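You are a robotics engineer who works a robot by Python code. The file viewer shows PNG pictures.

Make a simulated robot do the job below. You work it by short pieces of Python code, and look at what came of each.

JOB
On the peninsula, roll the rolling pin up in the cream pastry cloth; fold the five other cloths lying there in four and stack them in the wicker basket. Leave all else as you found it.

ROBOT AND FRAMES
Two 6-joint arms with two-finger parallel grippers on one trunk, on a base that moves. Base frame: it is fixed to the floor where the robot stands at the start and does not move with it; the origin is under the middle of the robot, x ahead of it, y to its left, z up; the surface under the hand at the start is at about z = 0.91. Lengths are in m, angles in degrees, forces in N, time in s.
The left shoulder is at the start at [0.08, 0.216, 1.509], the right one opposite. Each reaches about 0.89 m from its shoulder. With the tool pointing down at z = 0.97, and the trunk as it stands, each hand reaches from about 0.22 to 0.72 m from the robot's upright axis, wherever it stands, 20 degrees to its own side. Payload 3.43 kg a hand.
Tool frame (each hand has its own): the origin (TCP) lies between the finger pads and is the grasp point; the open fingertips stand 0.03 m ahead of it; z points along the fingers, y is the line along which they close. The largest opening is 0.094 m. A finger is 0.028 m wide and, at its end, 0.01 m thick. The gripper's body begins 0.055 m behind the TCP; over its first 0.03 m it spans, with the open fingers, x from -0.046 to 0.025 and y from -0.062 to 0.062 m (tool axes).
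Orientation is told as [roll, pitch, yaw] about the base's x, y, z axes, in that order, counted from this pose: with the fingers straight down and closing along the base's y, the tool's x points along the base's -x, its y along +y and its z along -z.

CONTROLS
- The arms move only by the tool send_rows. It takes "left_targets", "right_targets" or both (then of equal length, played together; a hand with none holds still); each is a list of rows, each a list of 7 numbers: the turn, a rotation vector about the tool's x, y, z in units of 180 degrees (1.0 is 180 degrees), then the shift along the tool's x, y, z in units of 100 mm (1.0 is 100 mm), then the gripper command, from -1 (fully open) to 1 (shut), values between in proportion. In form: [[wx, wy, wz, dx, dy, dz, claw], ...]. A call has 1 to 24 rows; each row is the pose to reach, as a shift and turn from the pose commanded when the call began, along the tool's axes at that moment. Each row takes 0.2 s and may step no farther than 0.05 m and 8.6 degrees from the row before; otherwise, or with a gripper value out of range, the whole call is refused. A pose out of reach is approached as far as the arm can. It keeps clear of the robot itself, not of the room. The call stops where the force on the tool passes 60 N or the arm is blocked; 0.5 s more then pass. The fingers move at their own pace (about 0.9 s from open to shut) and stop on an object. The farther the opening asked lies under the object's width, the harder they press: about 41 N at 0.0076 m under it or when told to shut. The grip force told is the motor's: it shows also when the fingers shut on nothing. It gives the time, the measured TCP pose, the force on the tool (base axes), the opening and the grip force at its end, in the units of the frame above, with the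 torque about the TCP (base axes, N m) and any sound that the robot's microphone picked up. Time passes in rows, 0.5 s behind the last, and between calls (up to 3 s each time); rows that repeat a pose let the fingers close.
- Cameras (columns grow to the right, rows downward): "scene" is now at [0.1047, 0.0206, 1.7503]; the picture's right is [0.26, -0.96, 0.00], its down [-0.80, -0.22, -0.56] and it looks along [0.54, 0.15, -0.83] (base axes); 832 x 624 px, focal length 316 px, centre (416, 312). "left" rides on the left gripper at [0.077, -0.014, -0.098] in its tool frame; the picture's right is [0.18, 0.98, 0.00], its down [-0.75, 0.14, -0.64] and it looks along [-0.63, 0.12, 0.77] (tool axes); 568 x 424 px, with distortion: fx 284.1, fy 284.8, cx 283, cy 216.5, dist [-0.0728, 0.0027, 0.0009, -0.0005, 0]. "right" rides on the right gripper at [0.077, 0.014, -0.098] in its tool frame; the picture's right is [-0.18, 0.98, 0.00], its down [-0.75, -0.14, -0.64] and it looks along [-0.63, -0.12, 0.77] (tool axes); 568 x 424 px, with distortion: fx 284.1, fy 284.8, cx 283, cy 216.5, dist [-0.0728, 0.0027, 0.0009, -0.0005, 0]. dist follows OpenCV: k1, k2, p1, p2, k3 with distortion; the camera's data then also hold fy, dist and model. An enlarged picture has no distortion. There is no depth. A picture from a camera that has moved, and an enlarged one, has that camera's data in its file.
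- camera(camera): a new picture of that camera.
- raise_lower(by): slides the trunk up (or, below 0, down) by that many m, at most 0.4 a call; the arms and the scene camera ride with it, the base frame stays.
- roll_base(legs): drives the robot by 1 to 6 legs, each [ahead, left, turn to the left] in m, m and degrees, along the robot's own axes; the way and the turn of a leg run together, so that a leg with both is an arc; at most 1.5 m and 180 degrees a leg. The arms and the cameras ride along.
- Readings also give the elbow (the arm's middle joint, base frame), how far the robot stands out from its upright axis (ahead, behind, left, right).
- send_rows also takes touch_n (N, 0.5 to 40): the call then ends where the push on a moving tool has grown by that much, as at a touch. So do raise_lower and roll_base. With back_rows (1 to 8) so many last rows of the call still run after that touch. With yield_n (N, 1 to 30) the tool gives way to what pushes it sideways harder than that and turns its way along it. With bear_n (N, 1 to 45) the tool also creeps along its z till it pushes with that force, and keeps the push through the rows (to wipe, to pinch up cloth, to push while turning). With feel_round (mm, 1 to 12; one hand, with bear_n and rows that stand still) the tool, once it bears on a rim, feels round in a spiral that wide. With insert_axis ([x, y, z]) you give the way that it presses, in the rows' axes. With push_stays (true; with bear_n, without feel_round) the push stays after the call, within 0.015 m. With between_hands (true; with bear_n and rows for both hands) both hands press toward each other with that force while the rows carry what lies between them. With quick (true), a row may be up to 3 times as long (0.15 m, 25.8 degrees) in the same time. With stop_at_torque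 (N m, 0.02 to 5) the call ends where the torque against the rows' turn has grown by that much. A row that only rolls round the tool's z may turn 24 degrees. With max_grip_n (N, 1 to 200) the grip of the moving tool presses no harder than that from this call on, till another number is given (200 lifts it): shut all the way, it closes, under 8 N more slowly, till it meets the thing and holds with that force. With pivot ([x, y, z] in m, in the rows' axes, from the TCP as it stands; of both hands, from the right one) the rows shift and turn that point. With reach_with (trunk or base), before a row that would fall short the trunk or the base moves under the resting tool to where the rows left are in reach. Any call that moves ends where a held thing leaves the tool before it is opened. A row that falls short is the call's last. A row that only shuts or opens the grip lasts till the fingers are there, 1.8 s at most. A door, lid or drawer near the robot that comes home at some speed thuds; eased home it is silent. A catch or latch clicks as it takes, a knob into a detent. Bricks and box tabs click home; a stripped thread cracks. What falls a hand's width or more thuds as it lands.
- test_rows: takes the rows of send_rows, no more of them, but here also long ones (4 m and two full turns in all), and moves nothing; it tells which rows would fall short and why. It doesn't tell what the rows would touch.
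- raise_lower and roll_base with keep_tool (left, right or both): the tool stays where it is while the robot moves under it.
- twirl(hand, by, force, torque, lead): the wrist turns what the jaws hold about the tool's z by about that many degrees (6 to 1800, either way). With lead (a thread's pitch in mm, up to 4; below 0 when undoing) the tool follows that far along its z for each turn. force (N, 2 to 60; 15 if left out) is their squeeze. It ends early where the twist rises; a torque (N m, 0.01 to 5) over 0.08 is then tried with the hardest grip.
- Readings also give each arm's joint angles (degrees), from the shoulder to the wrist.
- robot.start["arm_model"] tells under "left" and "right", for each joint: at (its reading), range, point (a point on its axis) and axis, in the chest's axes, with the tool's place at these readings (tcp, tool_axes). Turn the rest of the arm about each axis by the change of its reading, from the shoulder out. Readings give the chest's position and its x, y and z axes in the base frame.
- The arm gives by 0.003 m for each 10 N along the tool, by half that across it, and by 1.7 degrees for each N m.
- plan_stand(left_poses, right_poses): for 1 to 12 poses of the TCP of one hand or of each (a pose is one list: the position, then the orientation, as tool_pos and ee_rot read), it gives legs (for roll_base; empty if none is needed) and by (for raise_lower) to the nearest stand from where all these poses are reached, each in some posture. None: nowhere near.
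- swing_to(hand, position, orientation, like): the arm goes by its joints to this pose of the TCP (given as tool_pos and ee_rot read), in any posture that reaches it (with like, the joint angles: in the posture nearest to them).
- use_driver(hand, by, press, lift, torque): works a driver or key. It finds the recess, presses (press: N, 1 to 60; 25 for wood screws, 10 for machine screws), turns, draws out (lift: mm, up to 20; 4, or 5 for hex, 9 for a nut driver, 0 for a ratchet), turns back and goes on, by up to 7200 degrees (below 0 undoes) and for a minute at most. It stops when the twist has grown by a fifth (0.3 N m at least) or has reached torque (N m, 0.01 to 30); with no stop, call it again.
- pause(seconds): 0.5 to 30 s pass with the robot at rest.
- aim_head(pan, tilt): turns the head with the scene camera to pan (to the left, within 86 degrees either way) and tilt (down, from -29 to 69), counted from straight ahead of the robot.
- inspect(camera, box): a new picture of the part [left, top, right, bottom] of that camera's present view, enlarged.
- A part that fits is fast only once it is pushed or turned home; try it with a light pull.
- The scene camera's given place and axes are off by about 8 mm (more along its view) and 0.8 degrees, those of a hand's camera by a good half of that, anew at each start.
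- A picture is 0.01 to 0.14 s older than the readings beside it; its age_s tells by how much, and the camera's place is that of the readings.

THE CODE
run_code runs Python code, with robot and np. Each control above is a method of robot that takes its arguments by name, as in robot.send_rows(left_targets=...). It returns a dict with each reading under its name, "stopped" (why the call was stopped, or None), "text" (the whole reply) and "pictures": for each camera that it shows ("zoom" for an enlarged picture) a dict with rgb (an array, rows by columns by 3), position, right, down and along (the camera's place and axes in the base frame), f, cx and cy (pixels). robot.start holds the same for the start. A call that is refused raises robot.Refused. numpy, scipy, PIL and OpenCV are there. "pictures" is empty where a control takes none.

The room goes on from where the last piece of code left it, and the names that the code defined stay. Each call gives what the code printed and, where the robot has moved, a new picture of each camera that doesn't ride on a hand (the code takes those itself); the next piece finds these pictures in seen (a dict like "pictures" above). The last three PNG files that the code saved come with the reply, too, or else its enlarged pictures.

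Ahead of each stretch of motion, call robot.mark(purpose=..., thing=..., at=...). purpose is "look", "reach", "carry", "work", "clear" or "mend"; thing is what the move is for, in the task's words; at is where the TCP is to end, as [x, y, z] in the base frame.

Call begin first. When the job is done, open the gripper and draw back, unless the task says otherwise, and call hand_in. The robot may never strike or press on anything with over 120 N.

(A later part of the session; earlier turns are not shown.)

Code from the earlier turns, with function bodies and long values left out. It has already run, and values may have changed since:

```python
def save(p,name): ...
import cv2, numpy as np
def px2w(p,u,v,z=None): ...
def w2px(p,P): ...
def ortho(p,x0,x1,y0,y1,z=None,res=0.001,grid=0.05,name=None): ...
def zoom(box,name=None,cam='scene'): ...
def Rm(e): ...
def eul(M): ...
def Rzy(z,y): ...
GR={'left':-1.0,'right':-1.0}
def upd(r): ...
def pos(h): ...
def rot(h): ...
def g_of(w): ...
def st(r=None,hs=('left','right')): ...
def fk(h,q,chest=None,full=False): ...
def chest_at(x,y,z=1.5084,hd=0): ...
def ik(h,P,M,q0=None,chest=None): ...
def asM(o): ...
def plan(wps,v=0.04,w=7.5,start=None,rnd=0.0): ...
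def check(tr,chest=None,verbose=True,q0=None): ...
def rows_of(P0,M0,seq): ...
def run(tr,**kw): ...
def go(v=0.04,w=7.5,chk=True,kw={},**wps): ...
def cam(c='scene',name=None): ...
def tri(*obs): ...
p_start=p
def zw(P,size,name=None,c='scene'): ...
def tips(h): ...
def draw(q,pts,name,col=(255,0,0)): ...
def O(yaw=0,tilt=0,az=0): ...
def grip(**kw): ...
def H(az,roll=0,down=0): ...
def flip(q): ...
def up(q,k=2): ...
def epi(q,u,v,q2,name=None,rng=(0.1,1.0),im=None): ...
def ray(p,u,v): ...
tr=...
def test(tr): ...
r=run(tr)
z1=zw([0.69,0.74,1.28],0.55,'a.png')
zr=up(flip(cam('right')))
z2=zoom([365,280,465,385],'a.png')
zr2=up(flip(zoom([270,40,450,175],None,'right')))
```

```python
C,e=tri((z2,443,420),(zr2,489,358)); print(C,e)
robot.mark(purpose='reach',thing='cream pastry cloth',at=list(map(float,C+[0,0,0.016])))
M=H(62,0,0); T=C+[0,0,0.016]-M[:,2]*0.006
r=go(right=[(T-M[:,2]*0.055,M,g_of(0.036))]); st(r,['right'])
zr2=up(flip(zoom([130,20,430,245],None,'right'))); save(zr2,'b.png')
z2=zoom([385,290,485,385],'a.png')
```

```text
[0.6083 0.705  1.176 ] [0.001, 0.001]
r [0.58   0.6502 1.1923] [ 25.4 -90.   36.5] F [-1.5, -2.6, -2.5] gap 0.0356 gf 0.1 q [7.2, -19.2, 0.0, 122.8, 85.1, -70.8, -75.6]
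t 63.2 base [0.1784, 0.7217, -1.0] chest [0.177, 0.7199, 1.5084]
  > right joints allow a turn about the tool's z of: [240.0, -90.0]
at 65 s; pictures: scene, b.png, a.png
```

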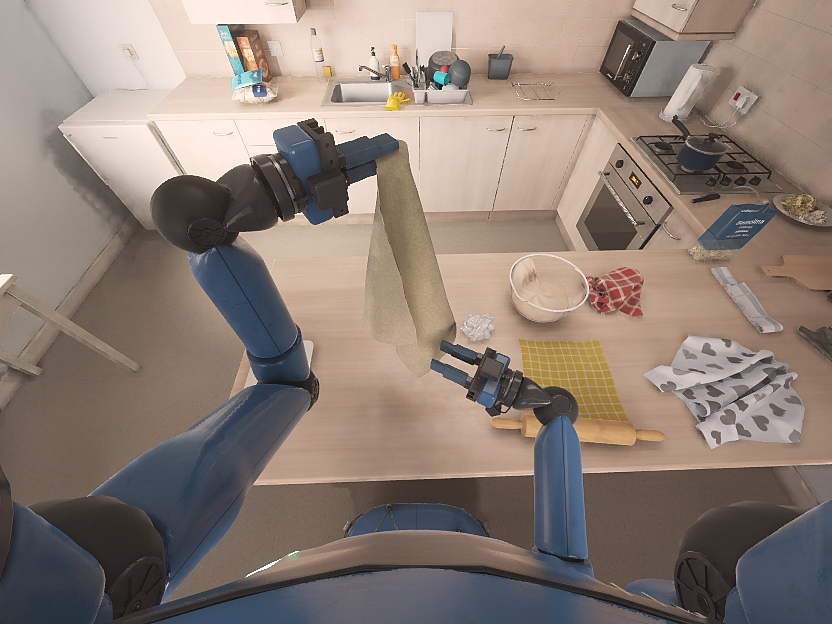

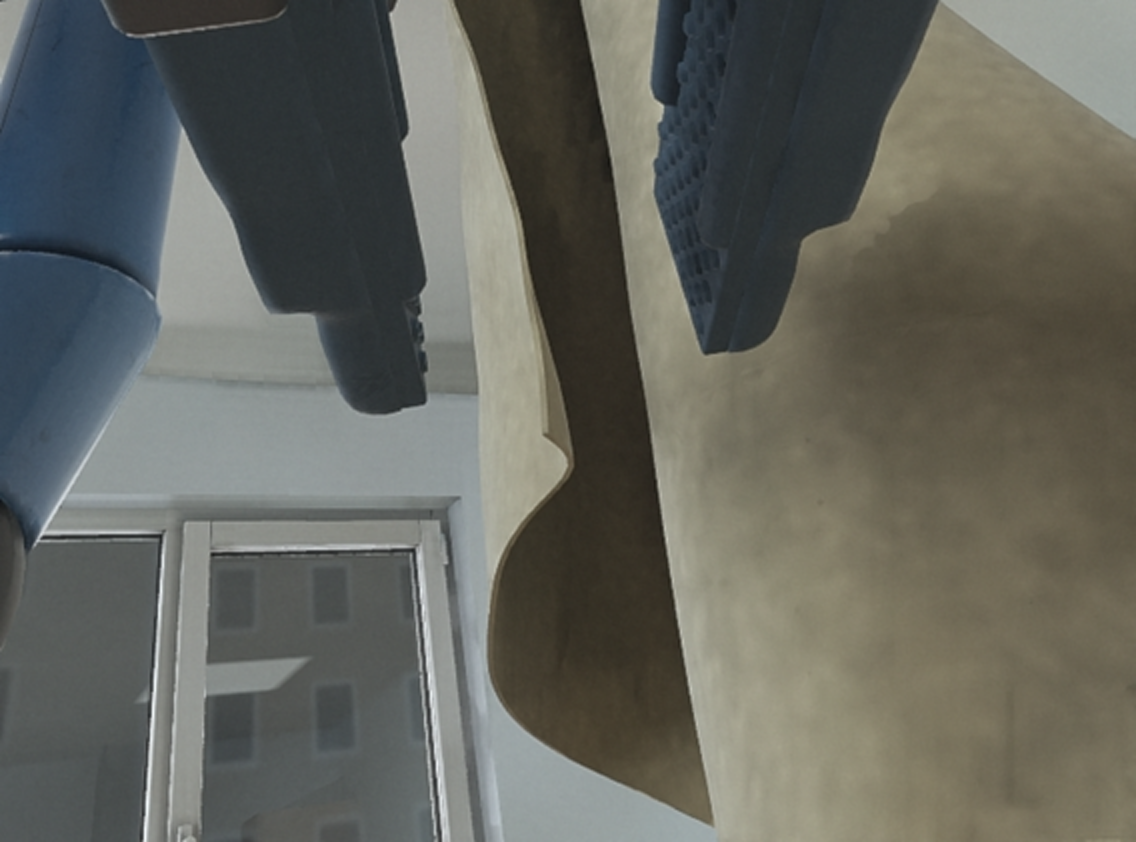

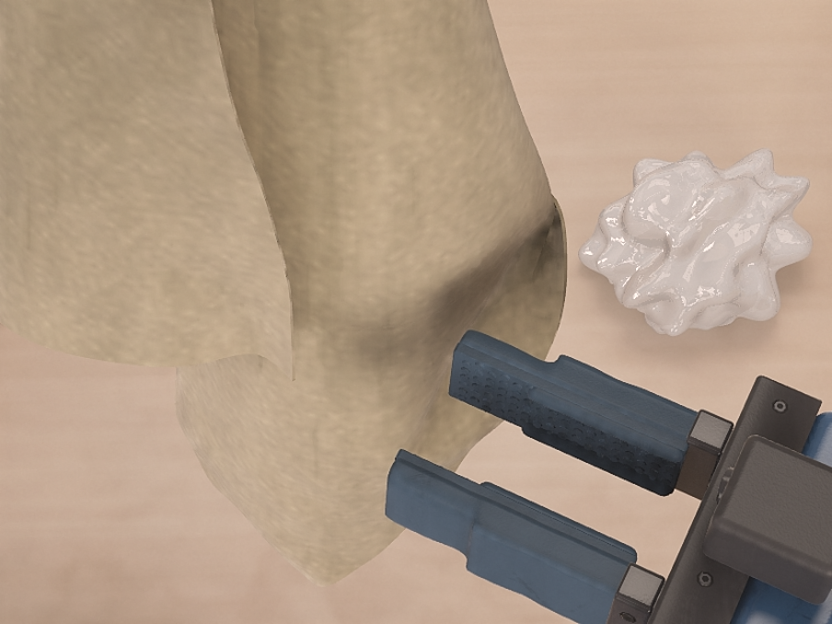

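```python
C,e=tri((z2,294,381),(zr2,543,433)); print(C,e, rot('right').T@(C-pos('right')))
zr3=up(flip(zoom([130,20,430,245],None,'right'))); save(zr3,'b.png')
z3=zoom([385,290,485,385],'a.png')
```

```text
[0.61   0.7122 1.1808] [0.0008, 0.0008] [0.0115 0.0028 0.0688]
at 65 s; pictures: b.png, a.png
```

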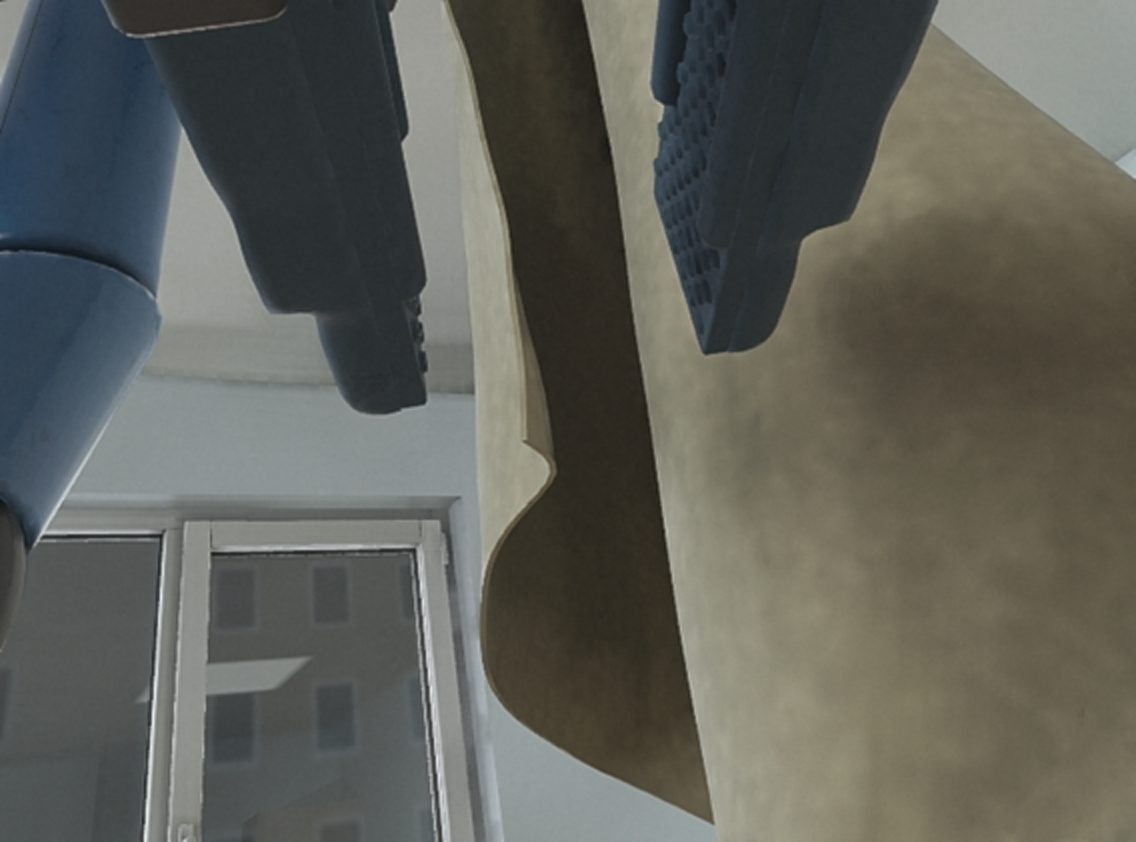

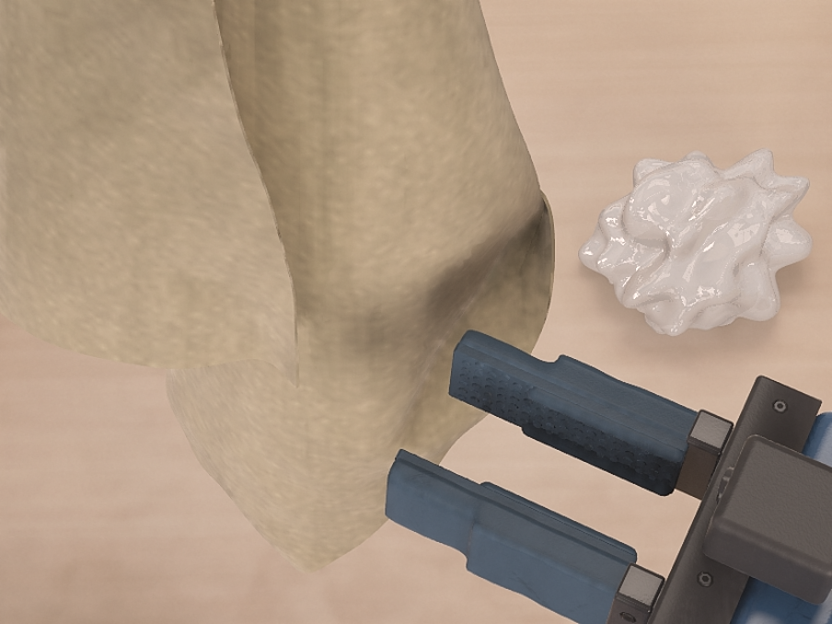

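```python
M=rot('right'); T=pos('right')+M@[-0.003,0.007,0.062]
r=go(right=[(T,None,g_of(0.032))],v=0.025)
zr3=up(flip(zoom([130,20,430,245],None,'right'))); save(zr3,'a.png')
r=grip(right=1.0); st(r)
zw(T,0.16,'b.png');
```

```text
l [0.6771 0.769  1.5503] [  90.     0.1 -144.9] F [3.2, -1.2, 0.3] gap 0.0056 gf 40.8 q [1.6, 35.7, 0.0, 140.7, 55.5, -88.0, -93.1]
r [0.6026 0.7094 1.1954] [ 30.3 -90.   31.7] F [-2.5, -3.2, -3.4] gap 0.002 gf 41.2 q [-6.8, -15.6, 0.0, 120.6, 80.1, -57.5, -72.1]
t 68.9 base [0.1784, 0.7218, -1.0] chest [0.1771, 0.7199, 1.5084]
  > left_mean force: [3.22, -1.16, 0.24]
  > right_mean force: [-2.4, -3.05, -3.27]
  > right joints allow a turn about the tool's z of: [240.0, -100.0]
at 69 s; pictures: scene, a.png, b.png
```

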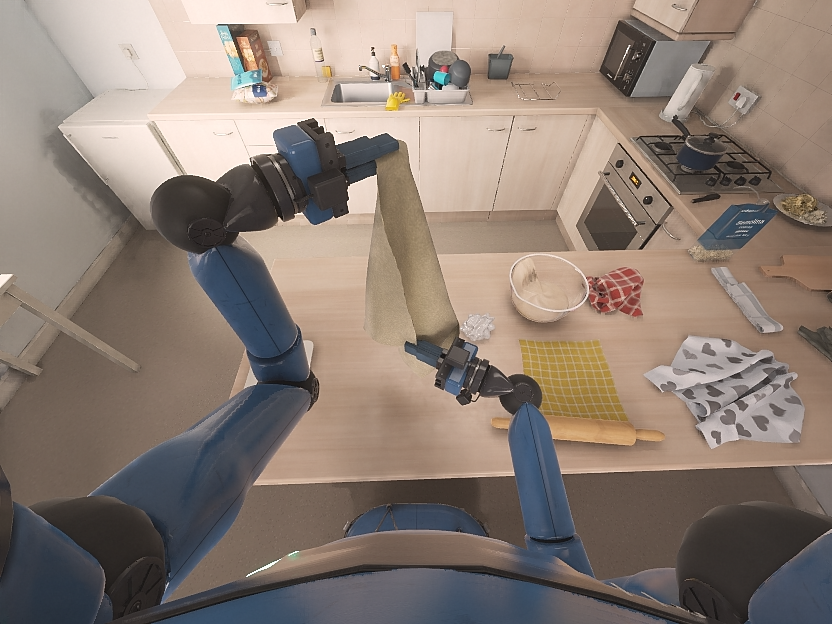

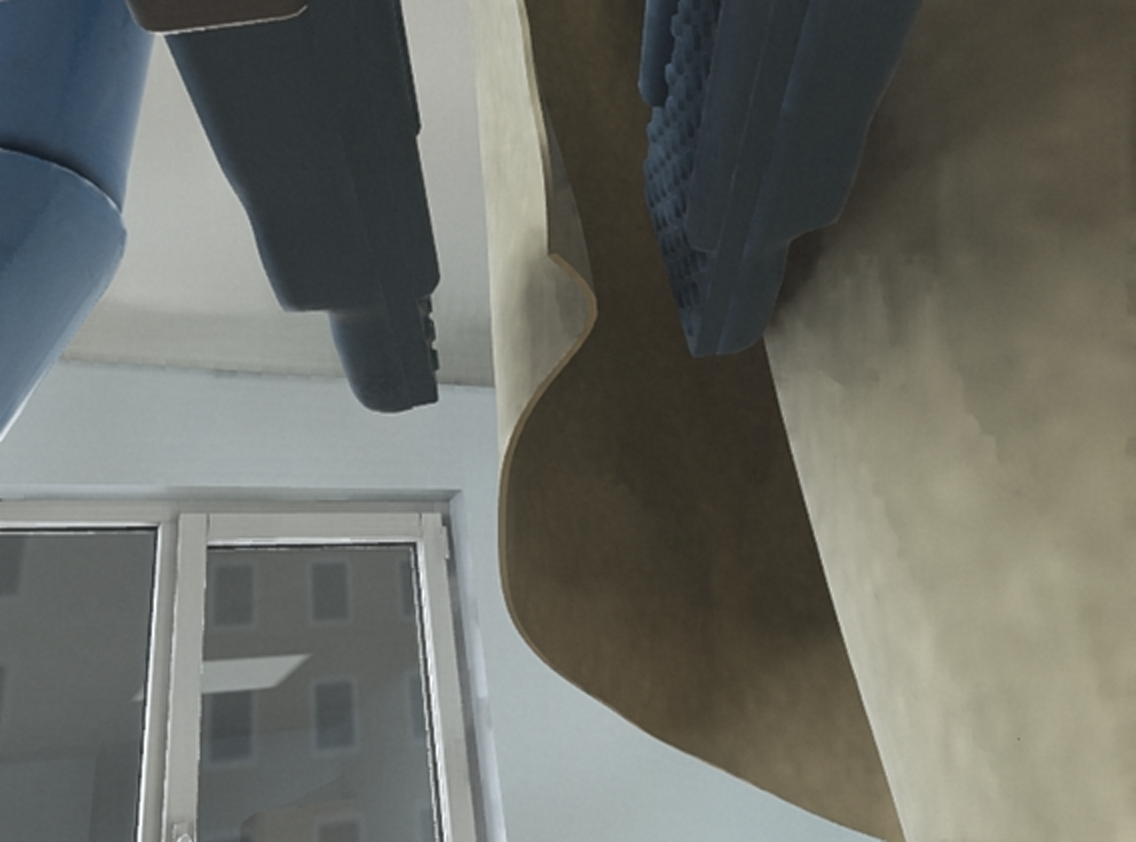

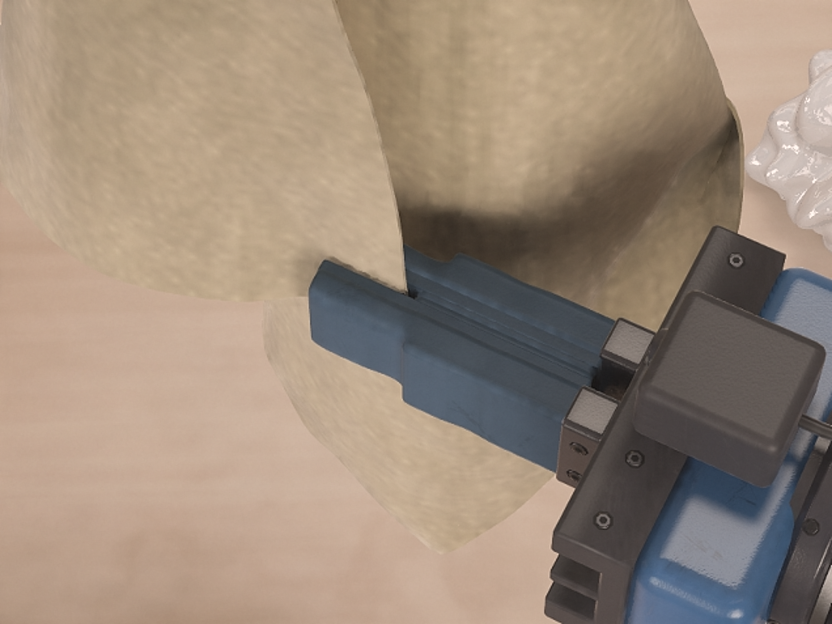

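```python
p=cam()
ortho(p,0.35,1.2,0.0,1.3,res=0.0013,grid=0.05,name='c.png')
robot.mark(purpose='work',thing='cream pastry cloth',at=[0.82,0.635,1.40])
tr=plan(dict(left=[([0.72,0.90,1.48],H(-35,-90,10),None),([0.82,0.985,1.40],O(-90,68),None)],
             right=[([0.66,0.635,1.30],H(35,50,10),None),([0.82,0.635,1.40],O(90,68),None)]),v=0.03)
print([round(float(np.linalg.norm(a[0]-b[0])),3) for a,b in zip(tr['left'],tr['right'])])
if check(tr): 
    r=run(tr); st(r)
    zw([0.82,0.81,1.2],0.6,'a.png')
```

```text
[0.351, 0.338, 0.327, 0.32, 0.316, 0.316, 0.319, 0.326, 0.321, 0.319, 0.32, 0.324, 0.33, 0.339, 0.35]
check left 15 rows err 0.0000 jump 6 elbow z 1.20 end q [  9.  28.   0. 127.   7. -87. -93.] 
check right 15 rows err 0.0000 jump 10 elbow z 1.14 end q [-20.  31.   0. 121. -18. -85. -81.] 
l [0.8223 0.9856 1.4   ] [ 68.4   0.1 -89.9] F [2.1, -1.9, 1.3] gap 0.0056 gf 40.8 q [8.8, 28.0, 0.0, 126.4, 7.1, -86.1, -93.4]
r [0.8213 0.6342 1.3993] [-67.9  -0.2  90. ] F [1.0, -2.0, -2.1] gap 0.002 gf 41.6 q [-20.2, 30.5, 0.0, 121.1, -17.7, -85.1, -80.8]
t 73.3 base [0.1785, 0.7218, -1.0] chest [0.1778, 0.7202, 1.5084]
  > left joints allow a turn about the tool's z of: [70.0, -260.0]
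  > right joints allow a turn about the tool's z of: [250.0, -90.0]
at 75 s; pictures: scene, c.png, a.png
```

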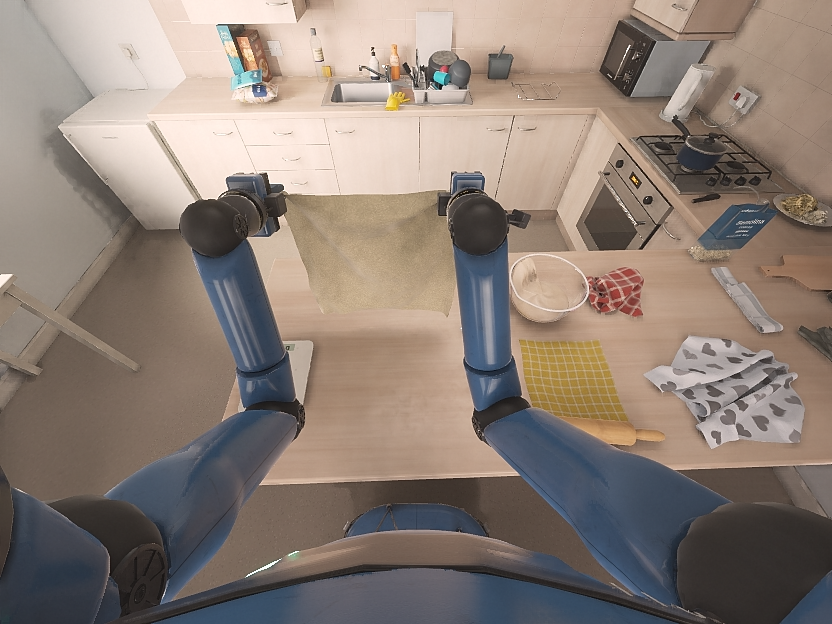

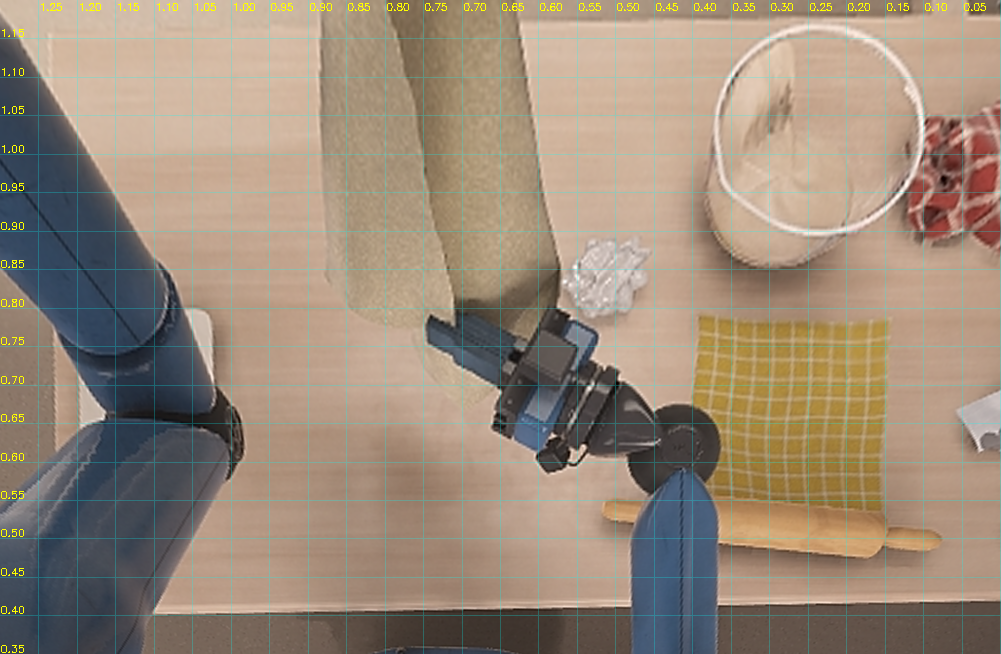

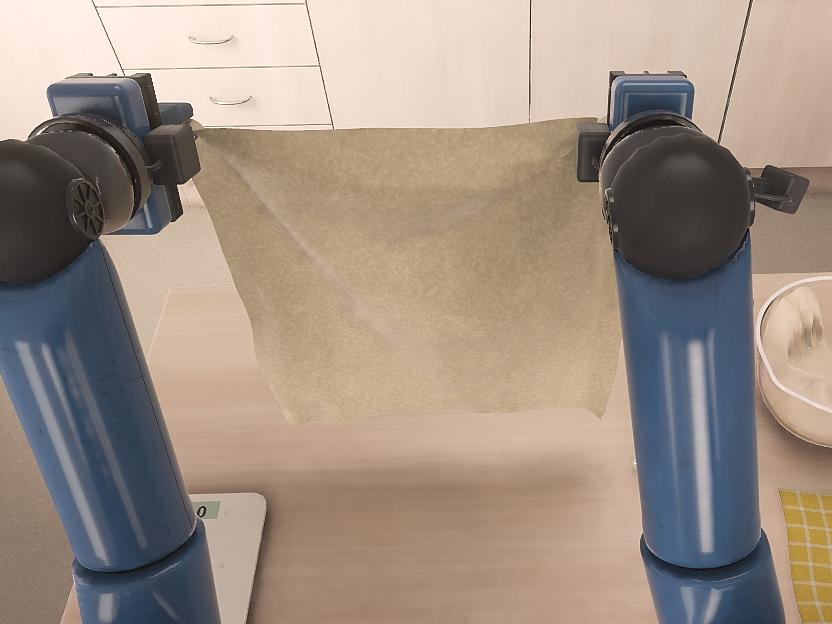

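```python
p=cam()
for uv in [(323,313),(385,310),(448,317)]:
    o,d=ray(p,*uv); print(o+d*(0.845-o[0])/d[0])
def both(x,z,tilt,yl,yr,g=None): return dict(left=([x,yl,z],O(-90,tilt),g),right=([x,yr,z],O(90,tilt),g))
def cat(*ws): return {h:[w[h] for w in ws] for h in ws[0]}
yl,yr=0.985,0.628
tr=plan(cat(both(0.86,1.31,65,yl,yr),both(0.78,1.19,52,yl,yr),both(0.62,1.02,36,yl,yr),both(0.54,0.965,30,yl,yr),both(0.485,0.951,28,yl,yr)),v=0.028)
check(tr); test(tr);
```

```text
[0.845  0.9868 0.9864]
[0.845  0.8007 0.9974]
[0.845  0.6102 0.9568]
check left 26 rows err 0.0000 jump 4 elbow z 1.14 end q [  23.  -35.    0.  121.   12.  -60. -115.] 
check right 26 rows err 0.0000 jump 4 elbow z 1.14 end q [-44. -27.   0. 117. -20. -70. -44.] 
left hand would fall short: row 13, 14 (row 13: the arm would meet the robot's body; short by 0.03 m and 1.0 degrees; no clear posture reaches the last pose from here; it does with the base 0.071 m ahead and 0.071 to the left; it does with the tool turned by [0.0, 15.0, 0.0] degrees about the base axes; with reach_with the robot looks for a place from which the rows are in reach)
at 77 s; pictures: scene
```

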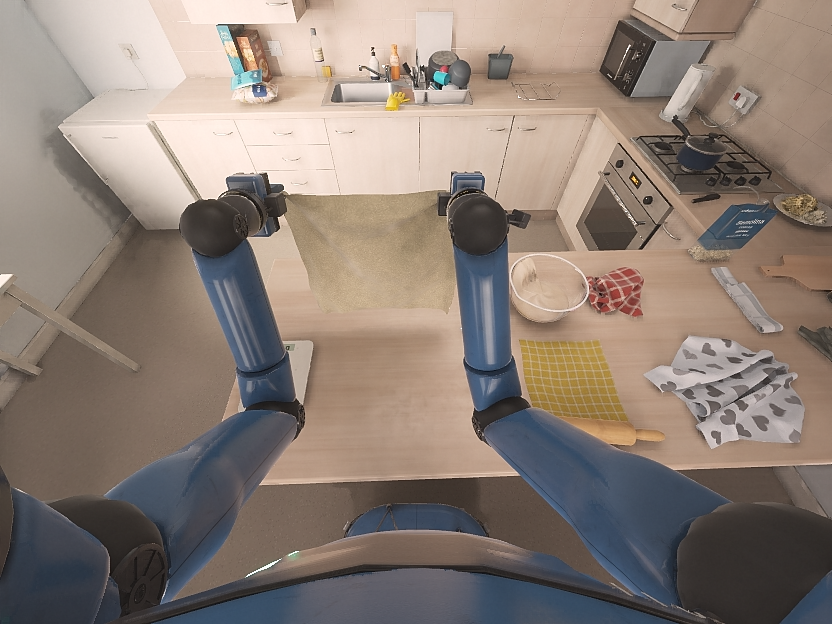

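```python
yl,yr=0.982,0.625
tr=plan(cat(both(0.86,1.31,65,yl,yr),both(0.78,1.19,50,yl,yr),both(0.62,1.02,28,yl,yr),both(0.55,0.965,18,yl,yr),both(0.495,0.949,12,yl,yr)),v=0.028)
ok=check(tr); t=test(tr)
if ok and 'every row' in t['text']:
    robot.mark(purpose='carry',thing='cream pastry cloth',at=[0.495,0.625,0.949])
    r=run(tr); st(r)
    p=cam(); ortho(p,0.35,1.0,0.45,1.15,res=0.0009,name='a.png'); cam('left','b.png'); cam('right','c.png')
```

```text
check left 26 rows err 0.0000 jump 4 elbow z 1.14 end q [  15.  -25.    0.  119.    3.  -82. -104.] 
check right 26 rows err 0.0000 jump 3 elbow z 1.14 end q [-33. -20.   0. 115.  -6. -85. -59.] 
every row is in reach
l [0.4912 0.9818 0.9506] [ 11.7   0.1 -90.2] F [0.8, -1.6, 0.0] gap 0.0056 gf 40.7 q [15.2, -25.8, 0.0, 119.8, 2.8, -82.6, -104.5]
r [0.4936 0.6247 0.9494] [-12.    0.1  89.9] F [-0.2, -0.8, -3.4] gap 0.002 gf 41.2 q [-32.7, -19.6, 0.0, 115.4, -6.4, -85.7, -58.3]
t 85.2 base [0.1784, 0.7218, -1.0] chest [0.1764, 0.7197, 1.5084]
  > left joints allow a turn about the tool's z of: [60.0, -270.0]
  > right joints allow a turn about the tool's z of: [230.0, -110.0]
at 85 s; pictures: scene, a.png, b.png, c.png
```

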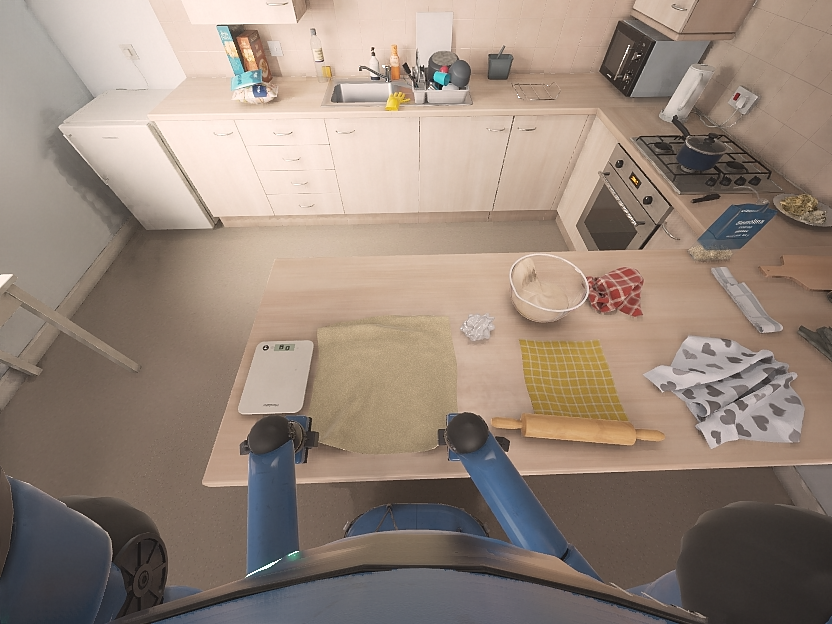

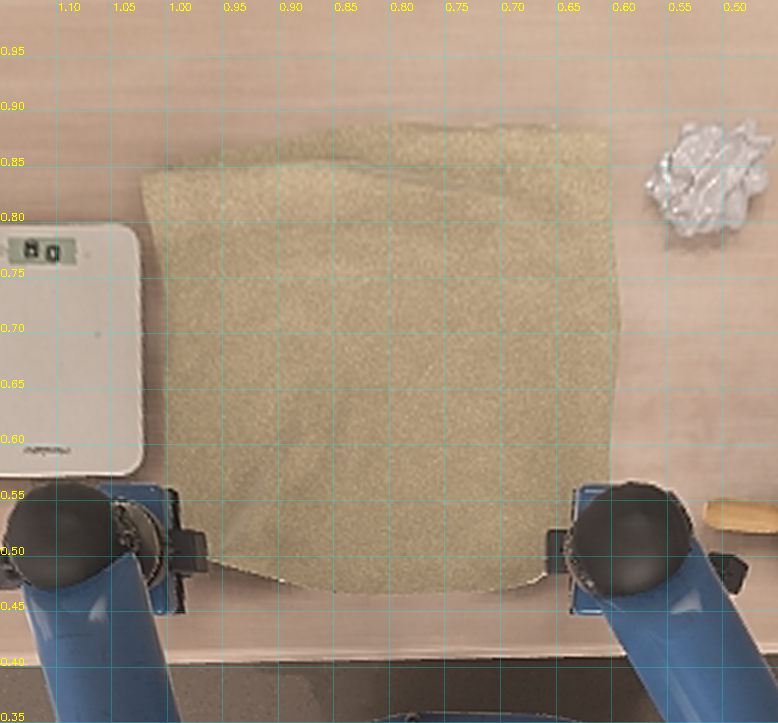

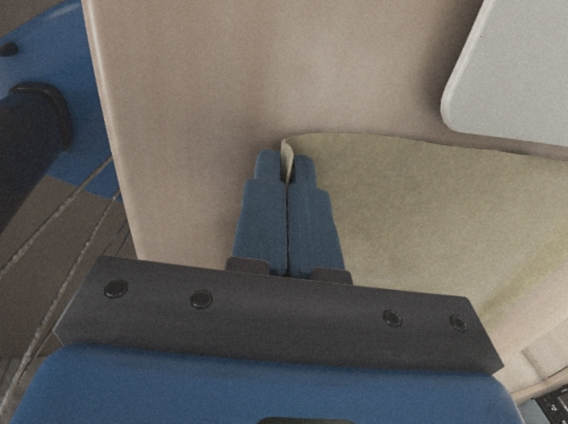

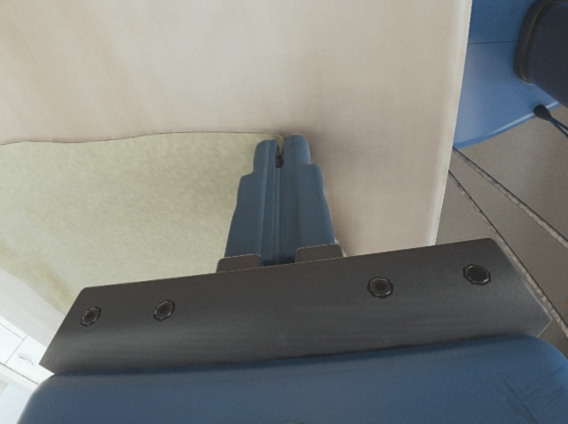

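```python
zp=zw([0.5,0.31,0.94],0.36,'a.png')
ortho(zp,0.42,0.60,0.05,0.58,z=0.94,res=0.0005,name='b.png')
ortho(p_start,0.42,0.60,0.05,0.58,z=0.94,res=0.0005,name='c.png');
```

```text
at 85 s; pictures: a.png, b.png, c.png
```

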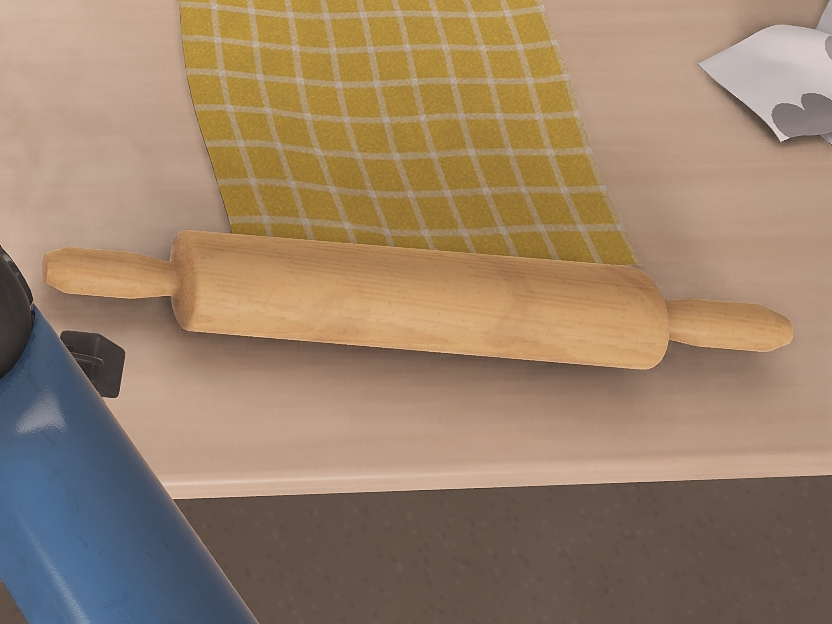

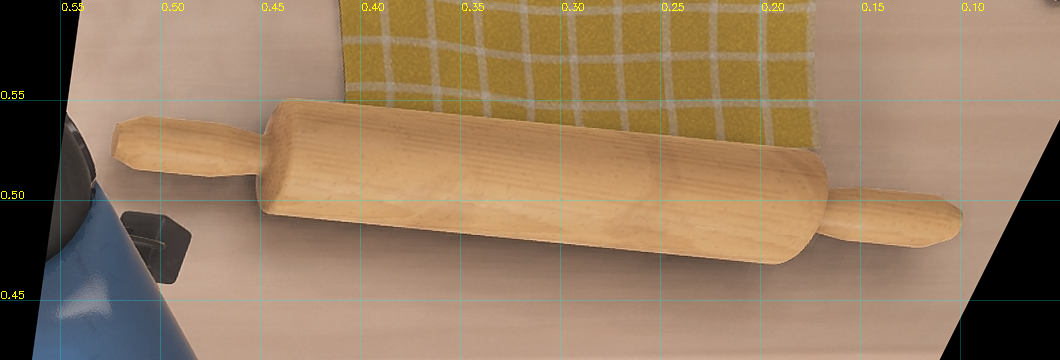

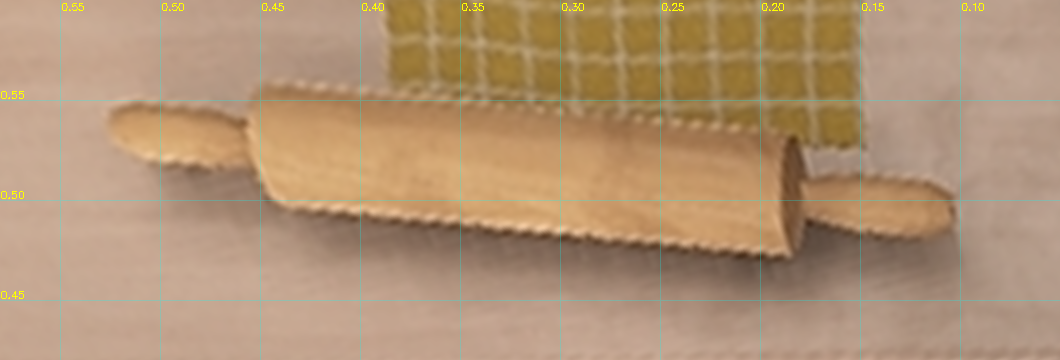

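```python
robot.mark(purpose='clear',thing='cream pastry cloth',at=[0.47,0.62,0.99])
r=grip(right=g_of(0.025))
r=go(right=[([0.468,0.622,0.965],O(90,10),None),([0.48,0.57,1.02],O(88,5),g_of(0.06))],v=[0.02,0.04])
robot.mark(purpose='reach',thing='rolling pin',at=[0.51,0.318,0.95])
r=go(right=[([0.51,0.335,1.02],O(85,0),g_of(0.082)),([0.51,0.318,0.995],O(85,0),None)],v=0.04); st(r,['right'])
cam('right','a.png'); zw([0.5,0.62,0.91],0.2,'b.png');
```

```text
r [0.511  0.3177 0.9945] [ 0.3 -0.1 85.1] F [0.1, -0.6, -1.8] gap 0.0819 gf 0.0 q [34.5, -5.2, 0.0, 111.9, -0.1, -107.0, -120.7]
t 89.3 base [0.1784, 0.7217, -1.0] chest [0.1768, 0.7196, 1.5084]
  > right joints allow a turn about the tool's z of: [290.0, -50.0]
at 89 s; pictures: scene, a.png, b.png
```

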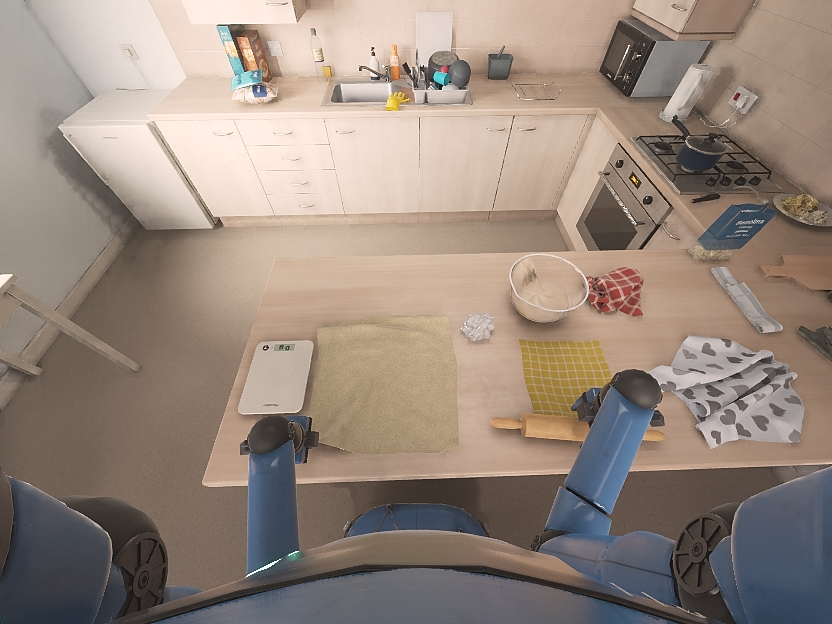

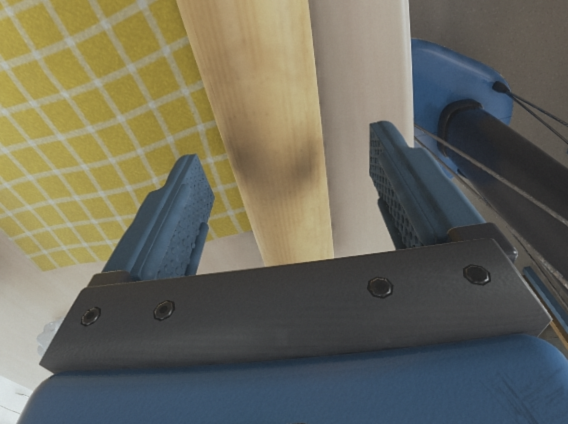

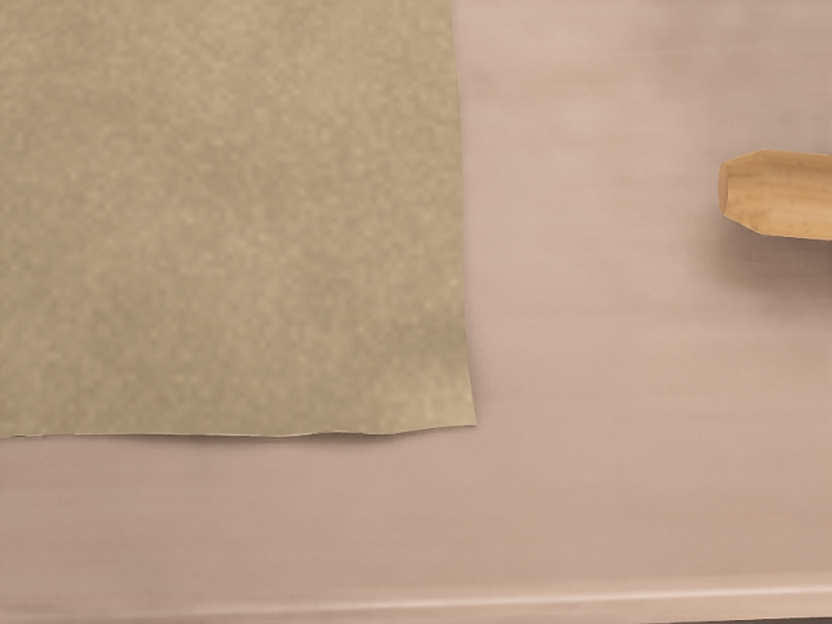

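```python
r=go(right=[([0.511,0.318,0.950],O(85,0),None)],v=0.025)
r=grip(right=1.0); st(r,['right'])
robot.mark(purpose='carry',thing='rolling pin',at=[0.622,0.803,0.952])
r=go(right=[([0.515,0.325,0.99],O(85,0),None),([0.60,0.50,1.015],O(89,0),None),([0.622,0.77,1.0],O(90,0),None),([0.622,0.803,0.968],O(90,0),None)],v=0.035); st(r,['right'])
p=cam(); ortho(p,0.35,1.0,0.45,1.15,z=0.955,res=0.0009,name='a.png'); cam('right','b.png');
```

```text
r [0.511  0.3189 0.9503] [-0.2 -0.1 85.1] F [2.4, -0.6, -0.2] gap 0.0558 gf 41.2 q [34.5, -6.3, 0.0, 105.0, 0.1, -98.5, -120.6]
t 91.3 base [0.1784, 0.7218, -1.0] chest [0.1769, 0.7199, 1.5084]
  > left_mean force: [1.65, -0.77, 1.39]
  > right_mean force: [2.41, -0.54, -0.22]
  > right joints allow a turn about the tool's z of: [290.0, -50.0]
r [0.6227 0.8031 0.9668] [ 0.   0.2 89.8] F [0.0, 1.0, -7.1] gap 0.0554 gf 39.8 q [-40.2, 19.6, 0.0, 75.8, -0.2, -95.4, -50.6]
t 95.4 base [0.1784, 0.7218, -1.0] chest [0.1777, 0.7204, 1.5084]
  > right joints allow a turn about the tool's z of: [220.0, -120.0]
at 95 s; pictures: scene, a.png, b.png
```

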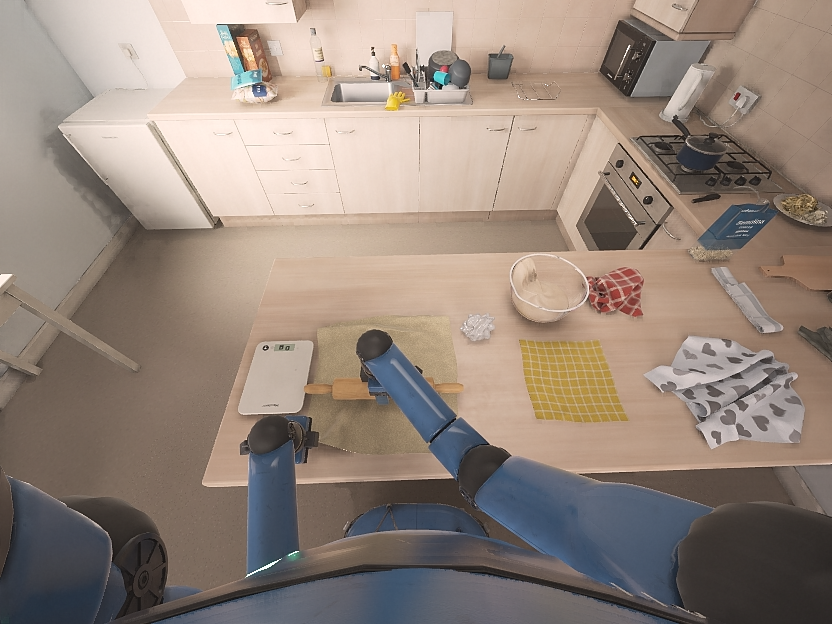

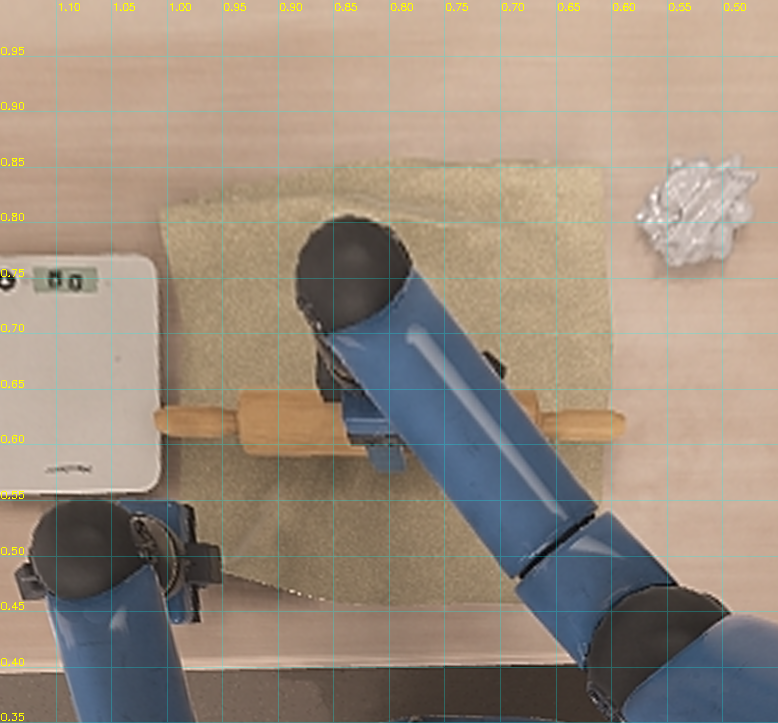

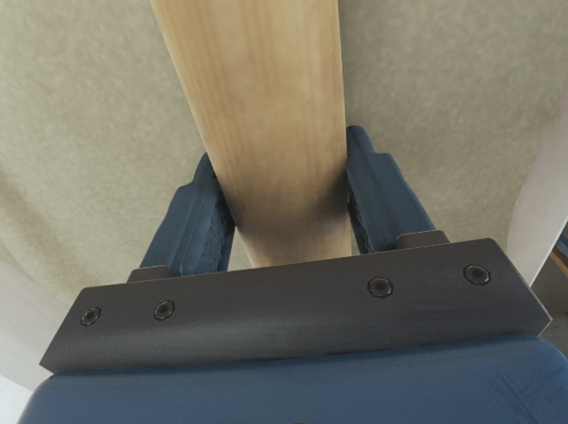

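```python
r=go(right=[([0.622,0.801,0.951],O(90,0),None)],v=0.006); st(r,['right'])
robot.mark(purpose='clear',thing='rolling pin',at=[0.622,0.80,1.02])
r=grip(right=g_of(0.075))
r=go(right=[([0.622,0.80,1.015],O(90,0),None)],v=0.035)
robot.mark(purpose='reach',thing='cream pastry cloth',at=[0.498,0.622,0.94])
r=go(right=[([0.54,0.68,1.01],O(90,0),g_of(0.05)),([0.498,0.622,0.965],O(90,0),g_of(0.04))],v=0.04); st(r,['right'])
p=cam(); ortho(p,0.35,1.0,0.45,1.15,z=0.94,res=0.0009,name='a.png'); pr=cam('right','b.png'); 
ortho(pr,0.42,0.58,0.54,0.72,res=0.0003,grid=0.02,name='c.png');
```

```text
r [0.6222 0.8005 0.9515] [-0.1 -0.1 90.3] F [2.0, 0.4, -4.5] gap 0.0554 gf 39.9 q [-39.9, 19.3, 0.0, 73.5, 0.1, -92.6, -51.4]
t 96.4 base [0.1784, 0.7218, -1.0] chest [0.1774, 0.7199, 1.5085]
  > right joints allow a turn about the tool's z of: [220.0, -120.0]
r [0.4977 0.6216 0.9648] [-0.3  0.2 90.1] F [2.5, 0.5, -0.8] gap 0.0403 gf 0.1 q [-27.2, -13.2, 0.0, 113.9, -0.3, -100.6, -64.1]
t 99.9 base [0.1784, 0.7218, -1.0] chest [0.1762, 0.7194, 1.5084]
  > right joints allow a turn about the tool's z of: [230.0, -100.0]
at 100 s; pictures: scene, a.png, b.png, c.png
```

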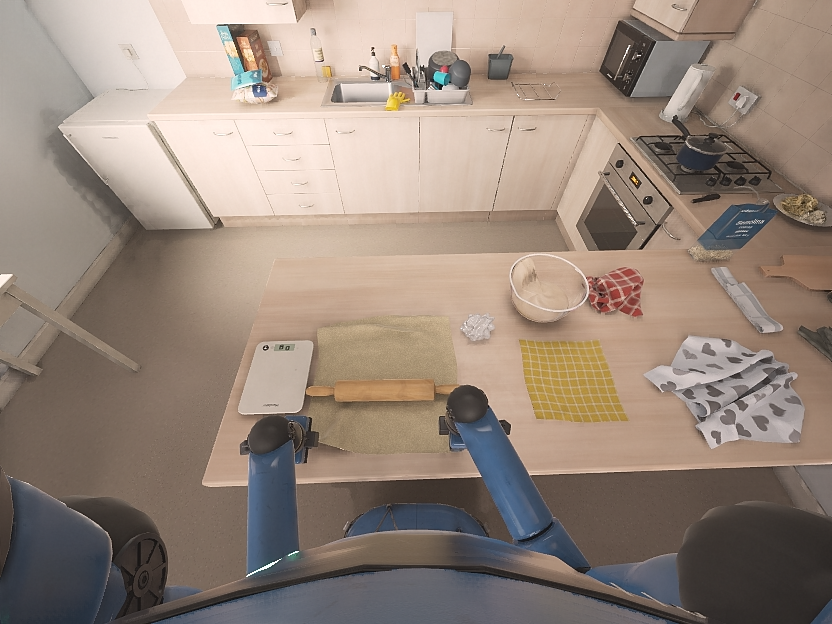

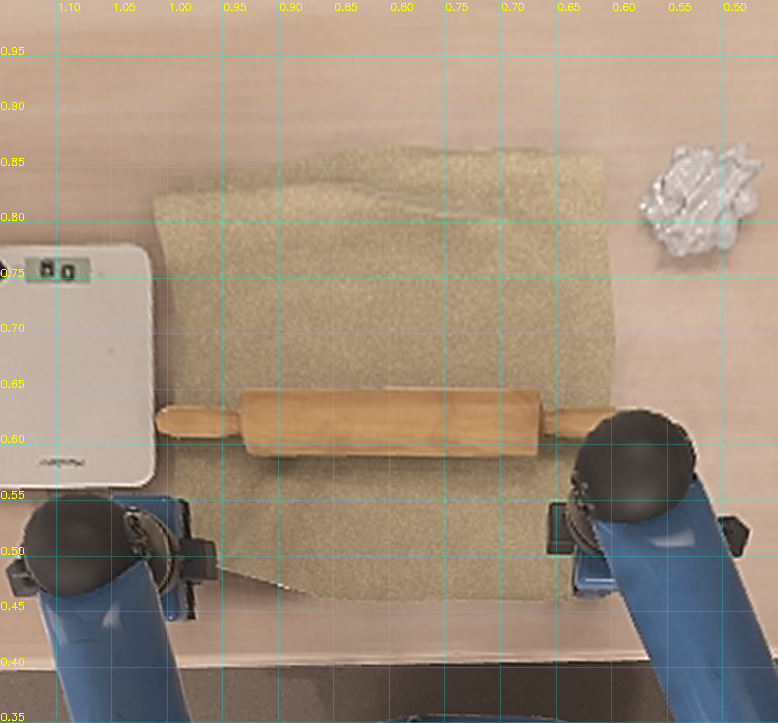

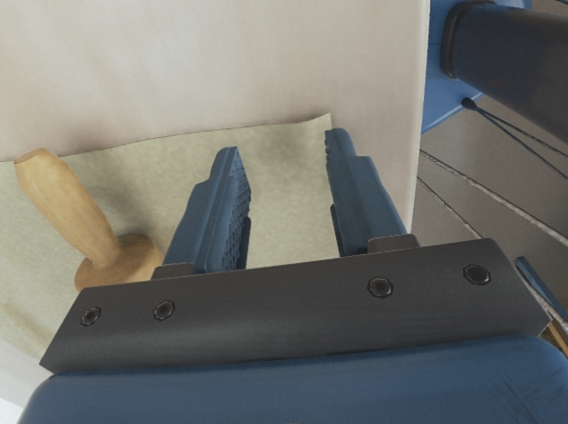

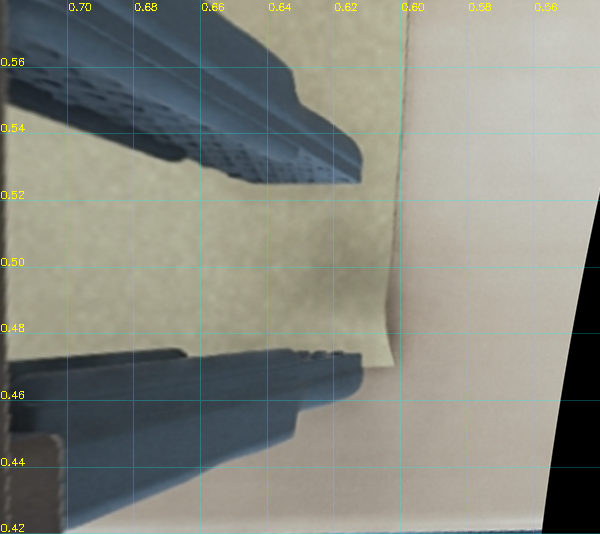

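```python
r=go(right=[([0.497,0.622,0.944],O(90,0),None)],v=0.015); st(r,['right'])
g0=GR['right']
rows=[[0,0,0,0,0,0,g0]]*5+[[0,0,0,0,0,0,float(g)] for g in np.linspace(g0,1,5)[1:]]
r=upd(robot.send_rows(right_targets=rows,bear_n=7)); GR['right']=1.0; st(r,['right'])
cam('right','a.png');
```

```text
r [0.4972 0.6221 0.9439] [ 0.3 -0.2 90.1] F [1.2, -0.7, -0.1] gap 0.0403 gf 0.0 q [-26.9, -13.3, 0.0, 110.3, 0.3, -97.1, -64.3]
t 100.9 base [0.1785, 0.7218, -1.0] chest [0.1772, 0.72, 1.5083]
  > right joints allow a turn about the tool's z of: [230.0, -100.0]
r [0.4983 0.6225 0.9414] [-0.2 -0.3 89.8] F [0.8, 0.1, 8.3] gap 0.0023 gf 41.2 q [-26.7, -13.3, 0.0, 109.8, 0.3, -96.2, -64.1]
t 104.4 base [0.1784, 0.7218, -1.0] chest [0.176, 0.7202, 1.5085]
  > left_mean force: [0.33, 0.2, 0.45]
  > right_mean force: [0.91, -0.68, 5.93]
  > right joints allow a turn about the tool's z of: [230.0, -100.0]
at 104 s; pictures: scene, a.png
```

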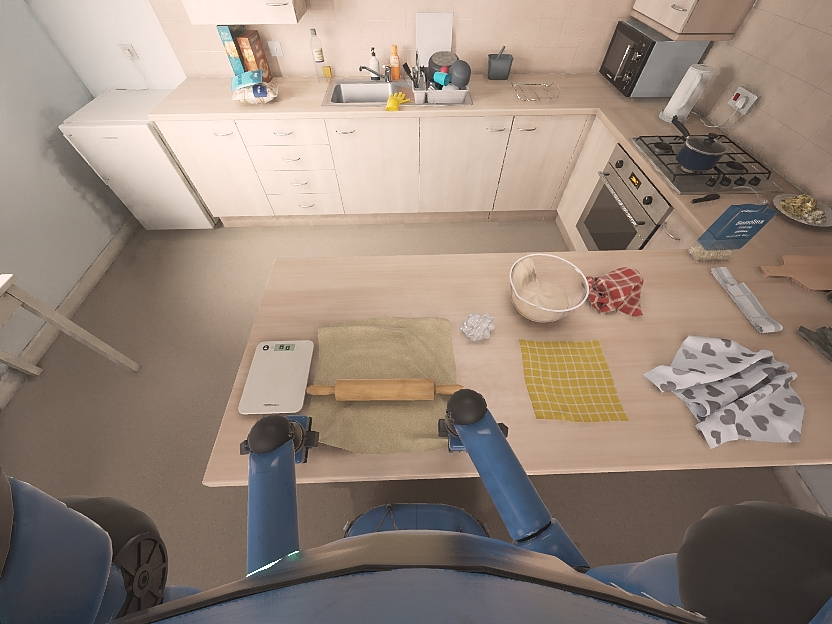

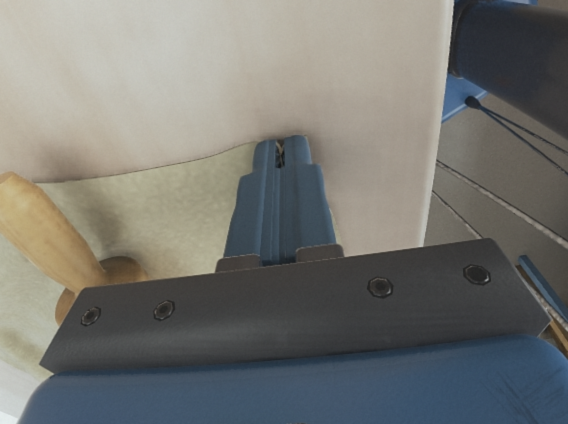

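```python
robot.mark(purpose='work',thing='cream pastry cloth',at=[0.665,0.625,0.992])
yl,yr=0.980,0.625
pts=[(0.508,0.955,5),(0.54,0.99,5),(0.585,1.008,0),(0.63,1.002,-5),(0.655,0.98,-8),(0.662,0.962,-10)]
ws=[]
for x,z,t in pts:
    ws.append(both(x-0.03*np.sin(np.radians(t)),z+0.03*np.cos(np.radians(t)),t,yl,yr))
tr=plan(cat(*ws),v=0.018)
if check(tr):
    r=run(tr); st(r)
    zw([0.64,0.8,0.93],0.4,'a.png'); cam('left','b.png'); cam('right','c.png')
```

```text
check left 16 rows err 0.0048 jump 6 elbow z 1.14 end q [   7.   15.    0.   87.   -1. -111.  -96.] (11, array([   8.,    7.,    0.,  104.,   -1., -115.,  -97.]))
check right 16 rows err 0.0005 jump 6 elbow z 1.14 end q [ -16.   18.    0.   82.    3. -109.  -74.]
at 104 s; pictures: none, as the robot has not moved
```

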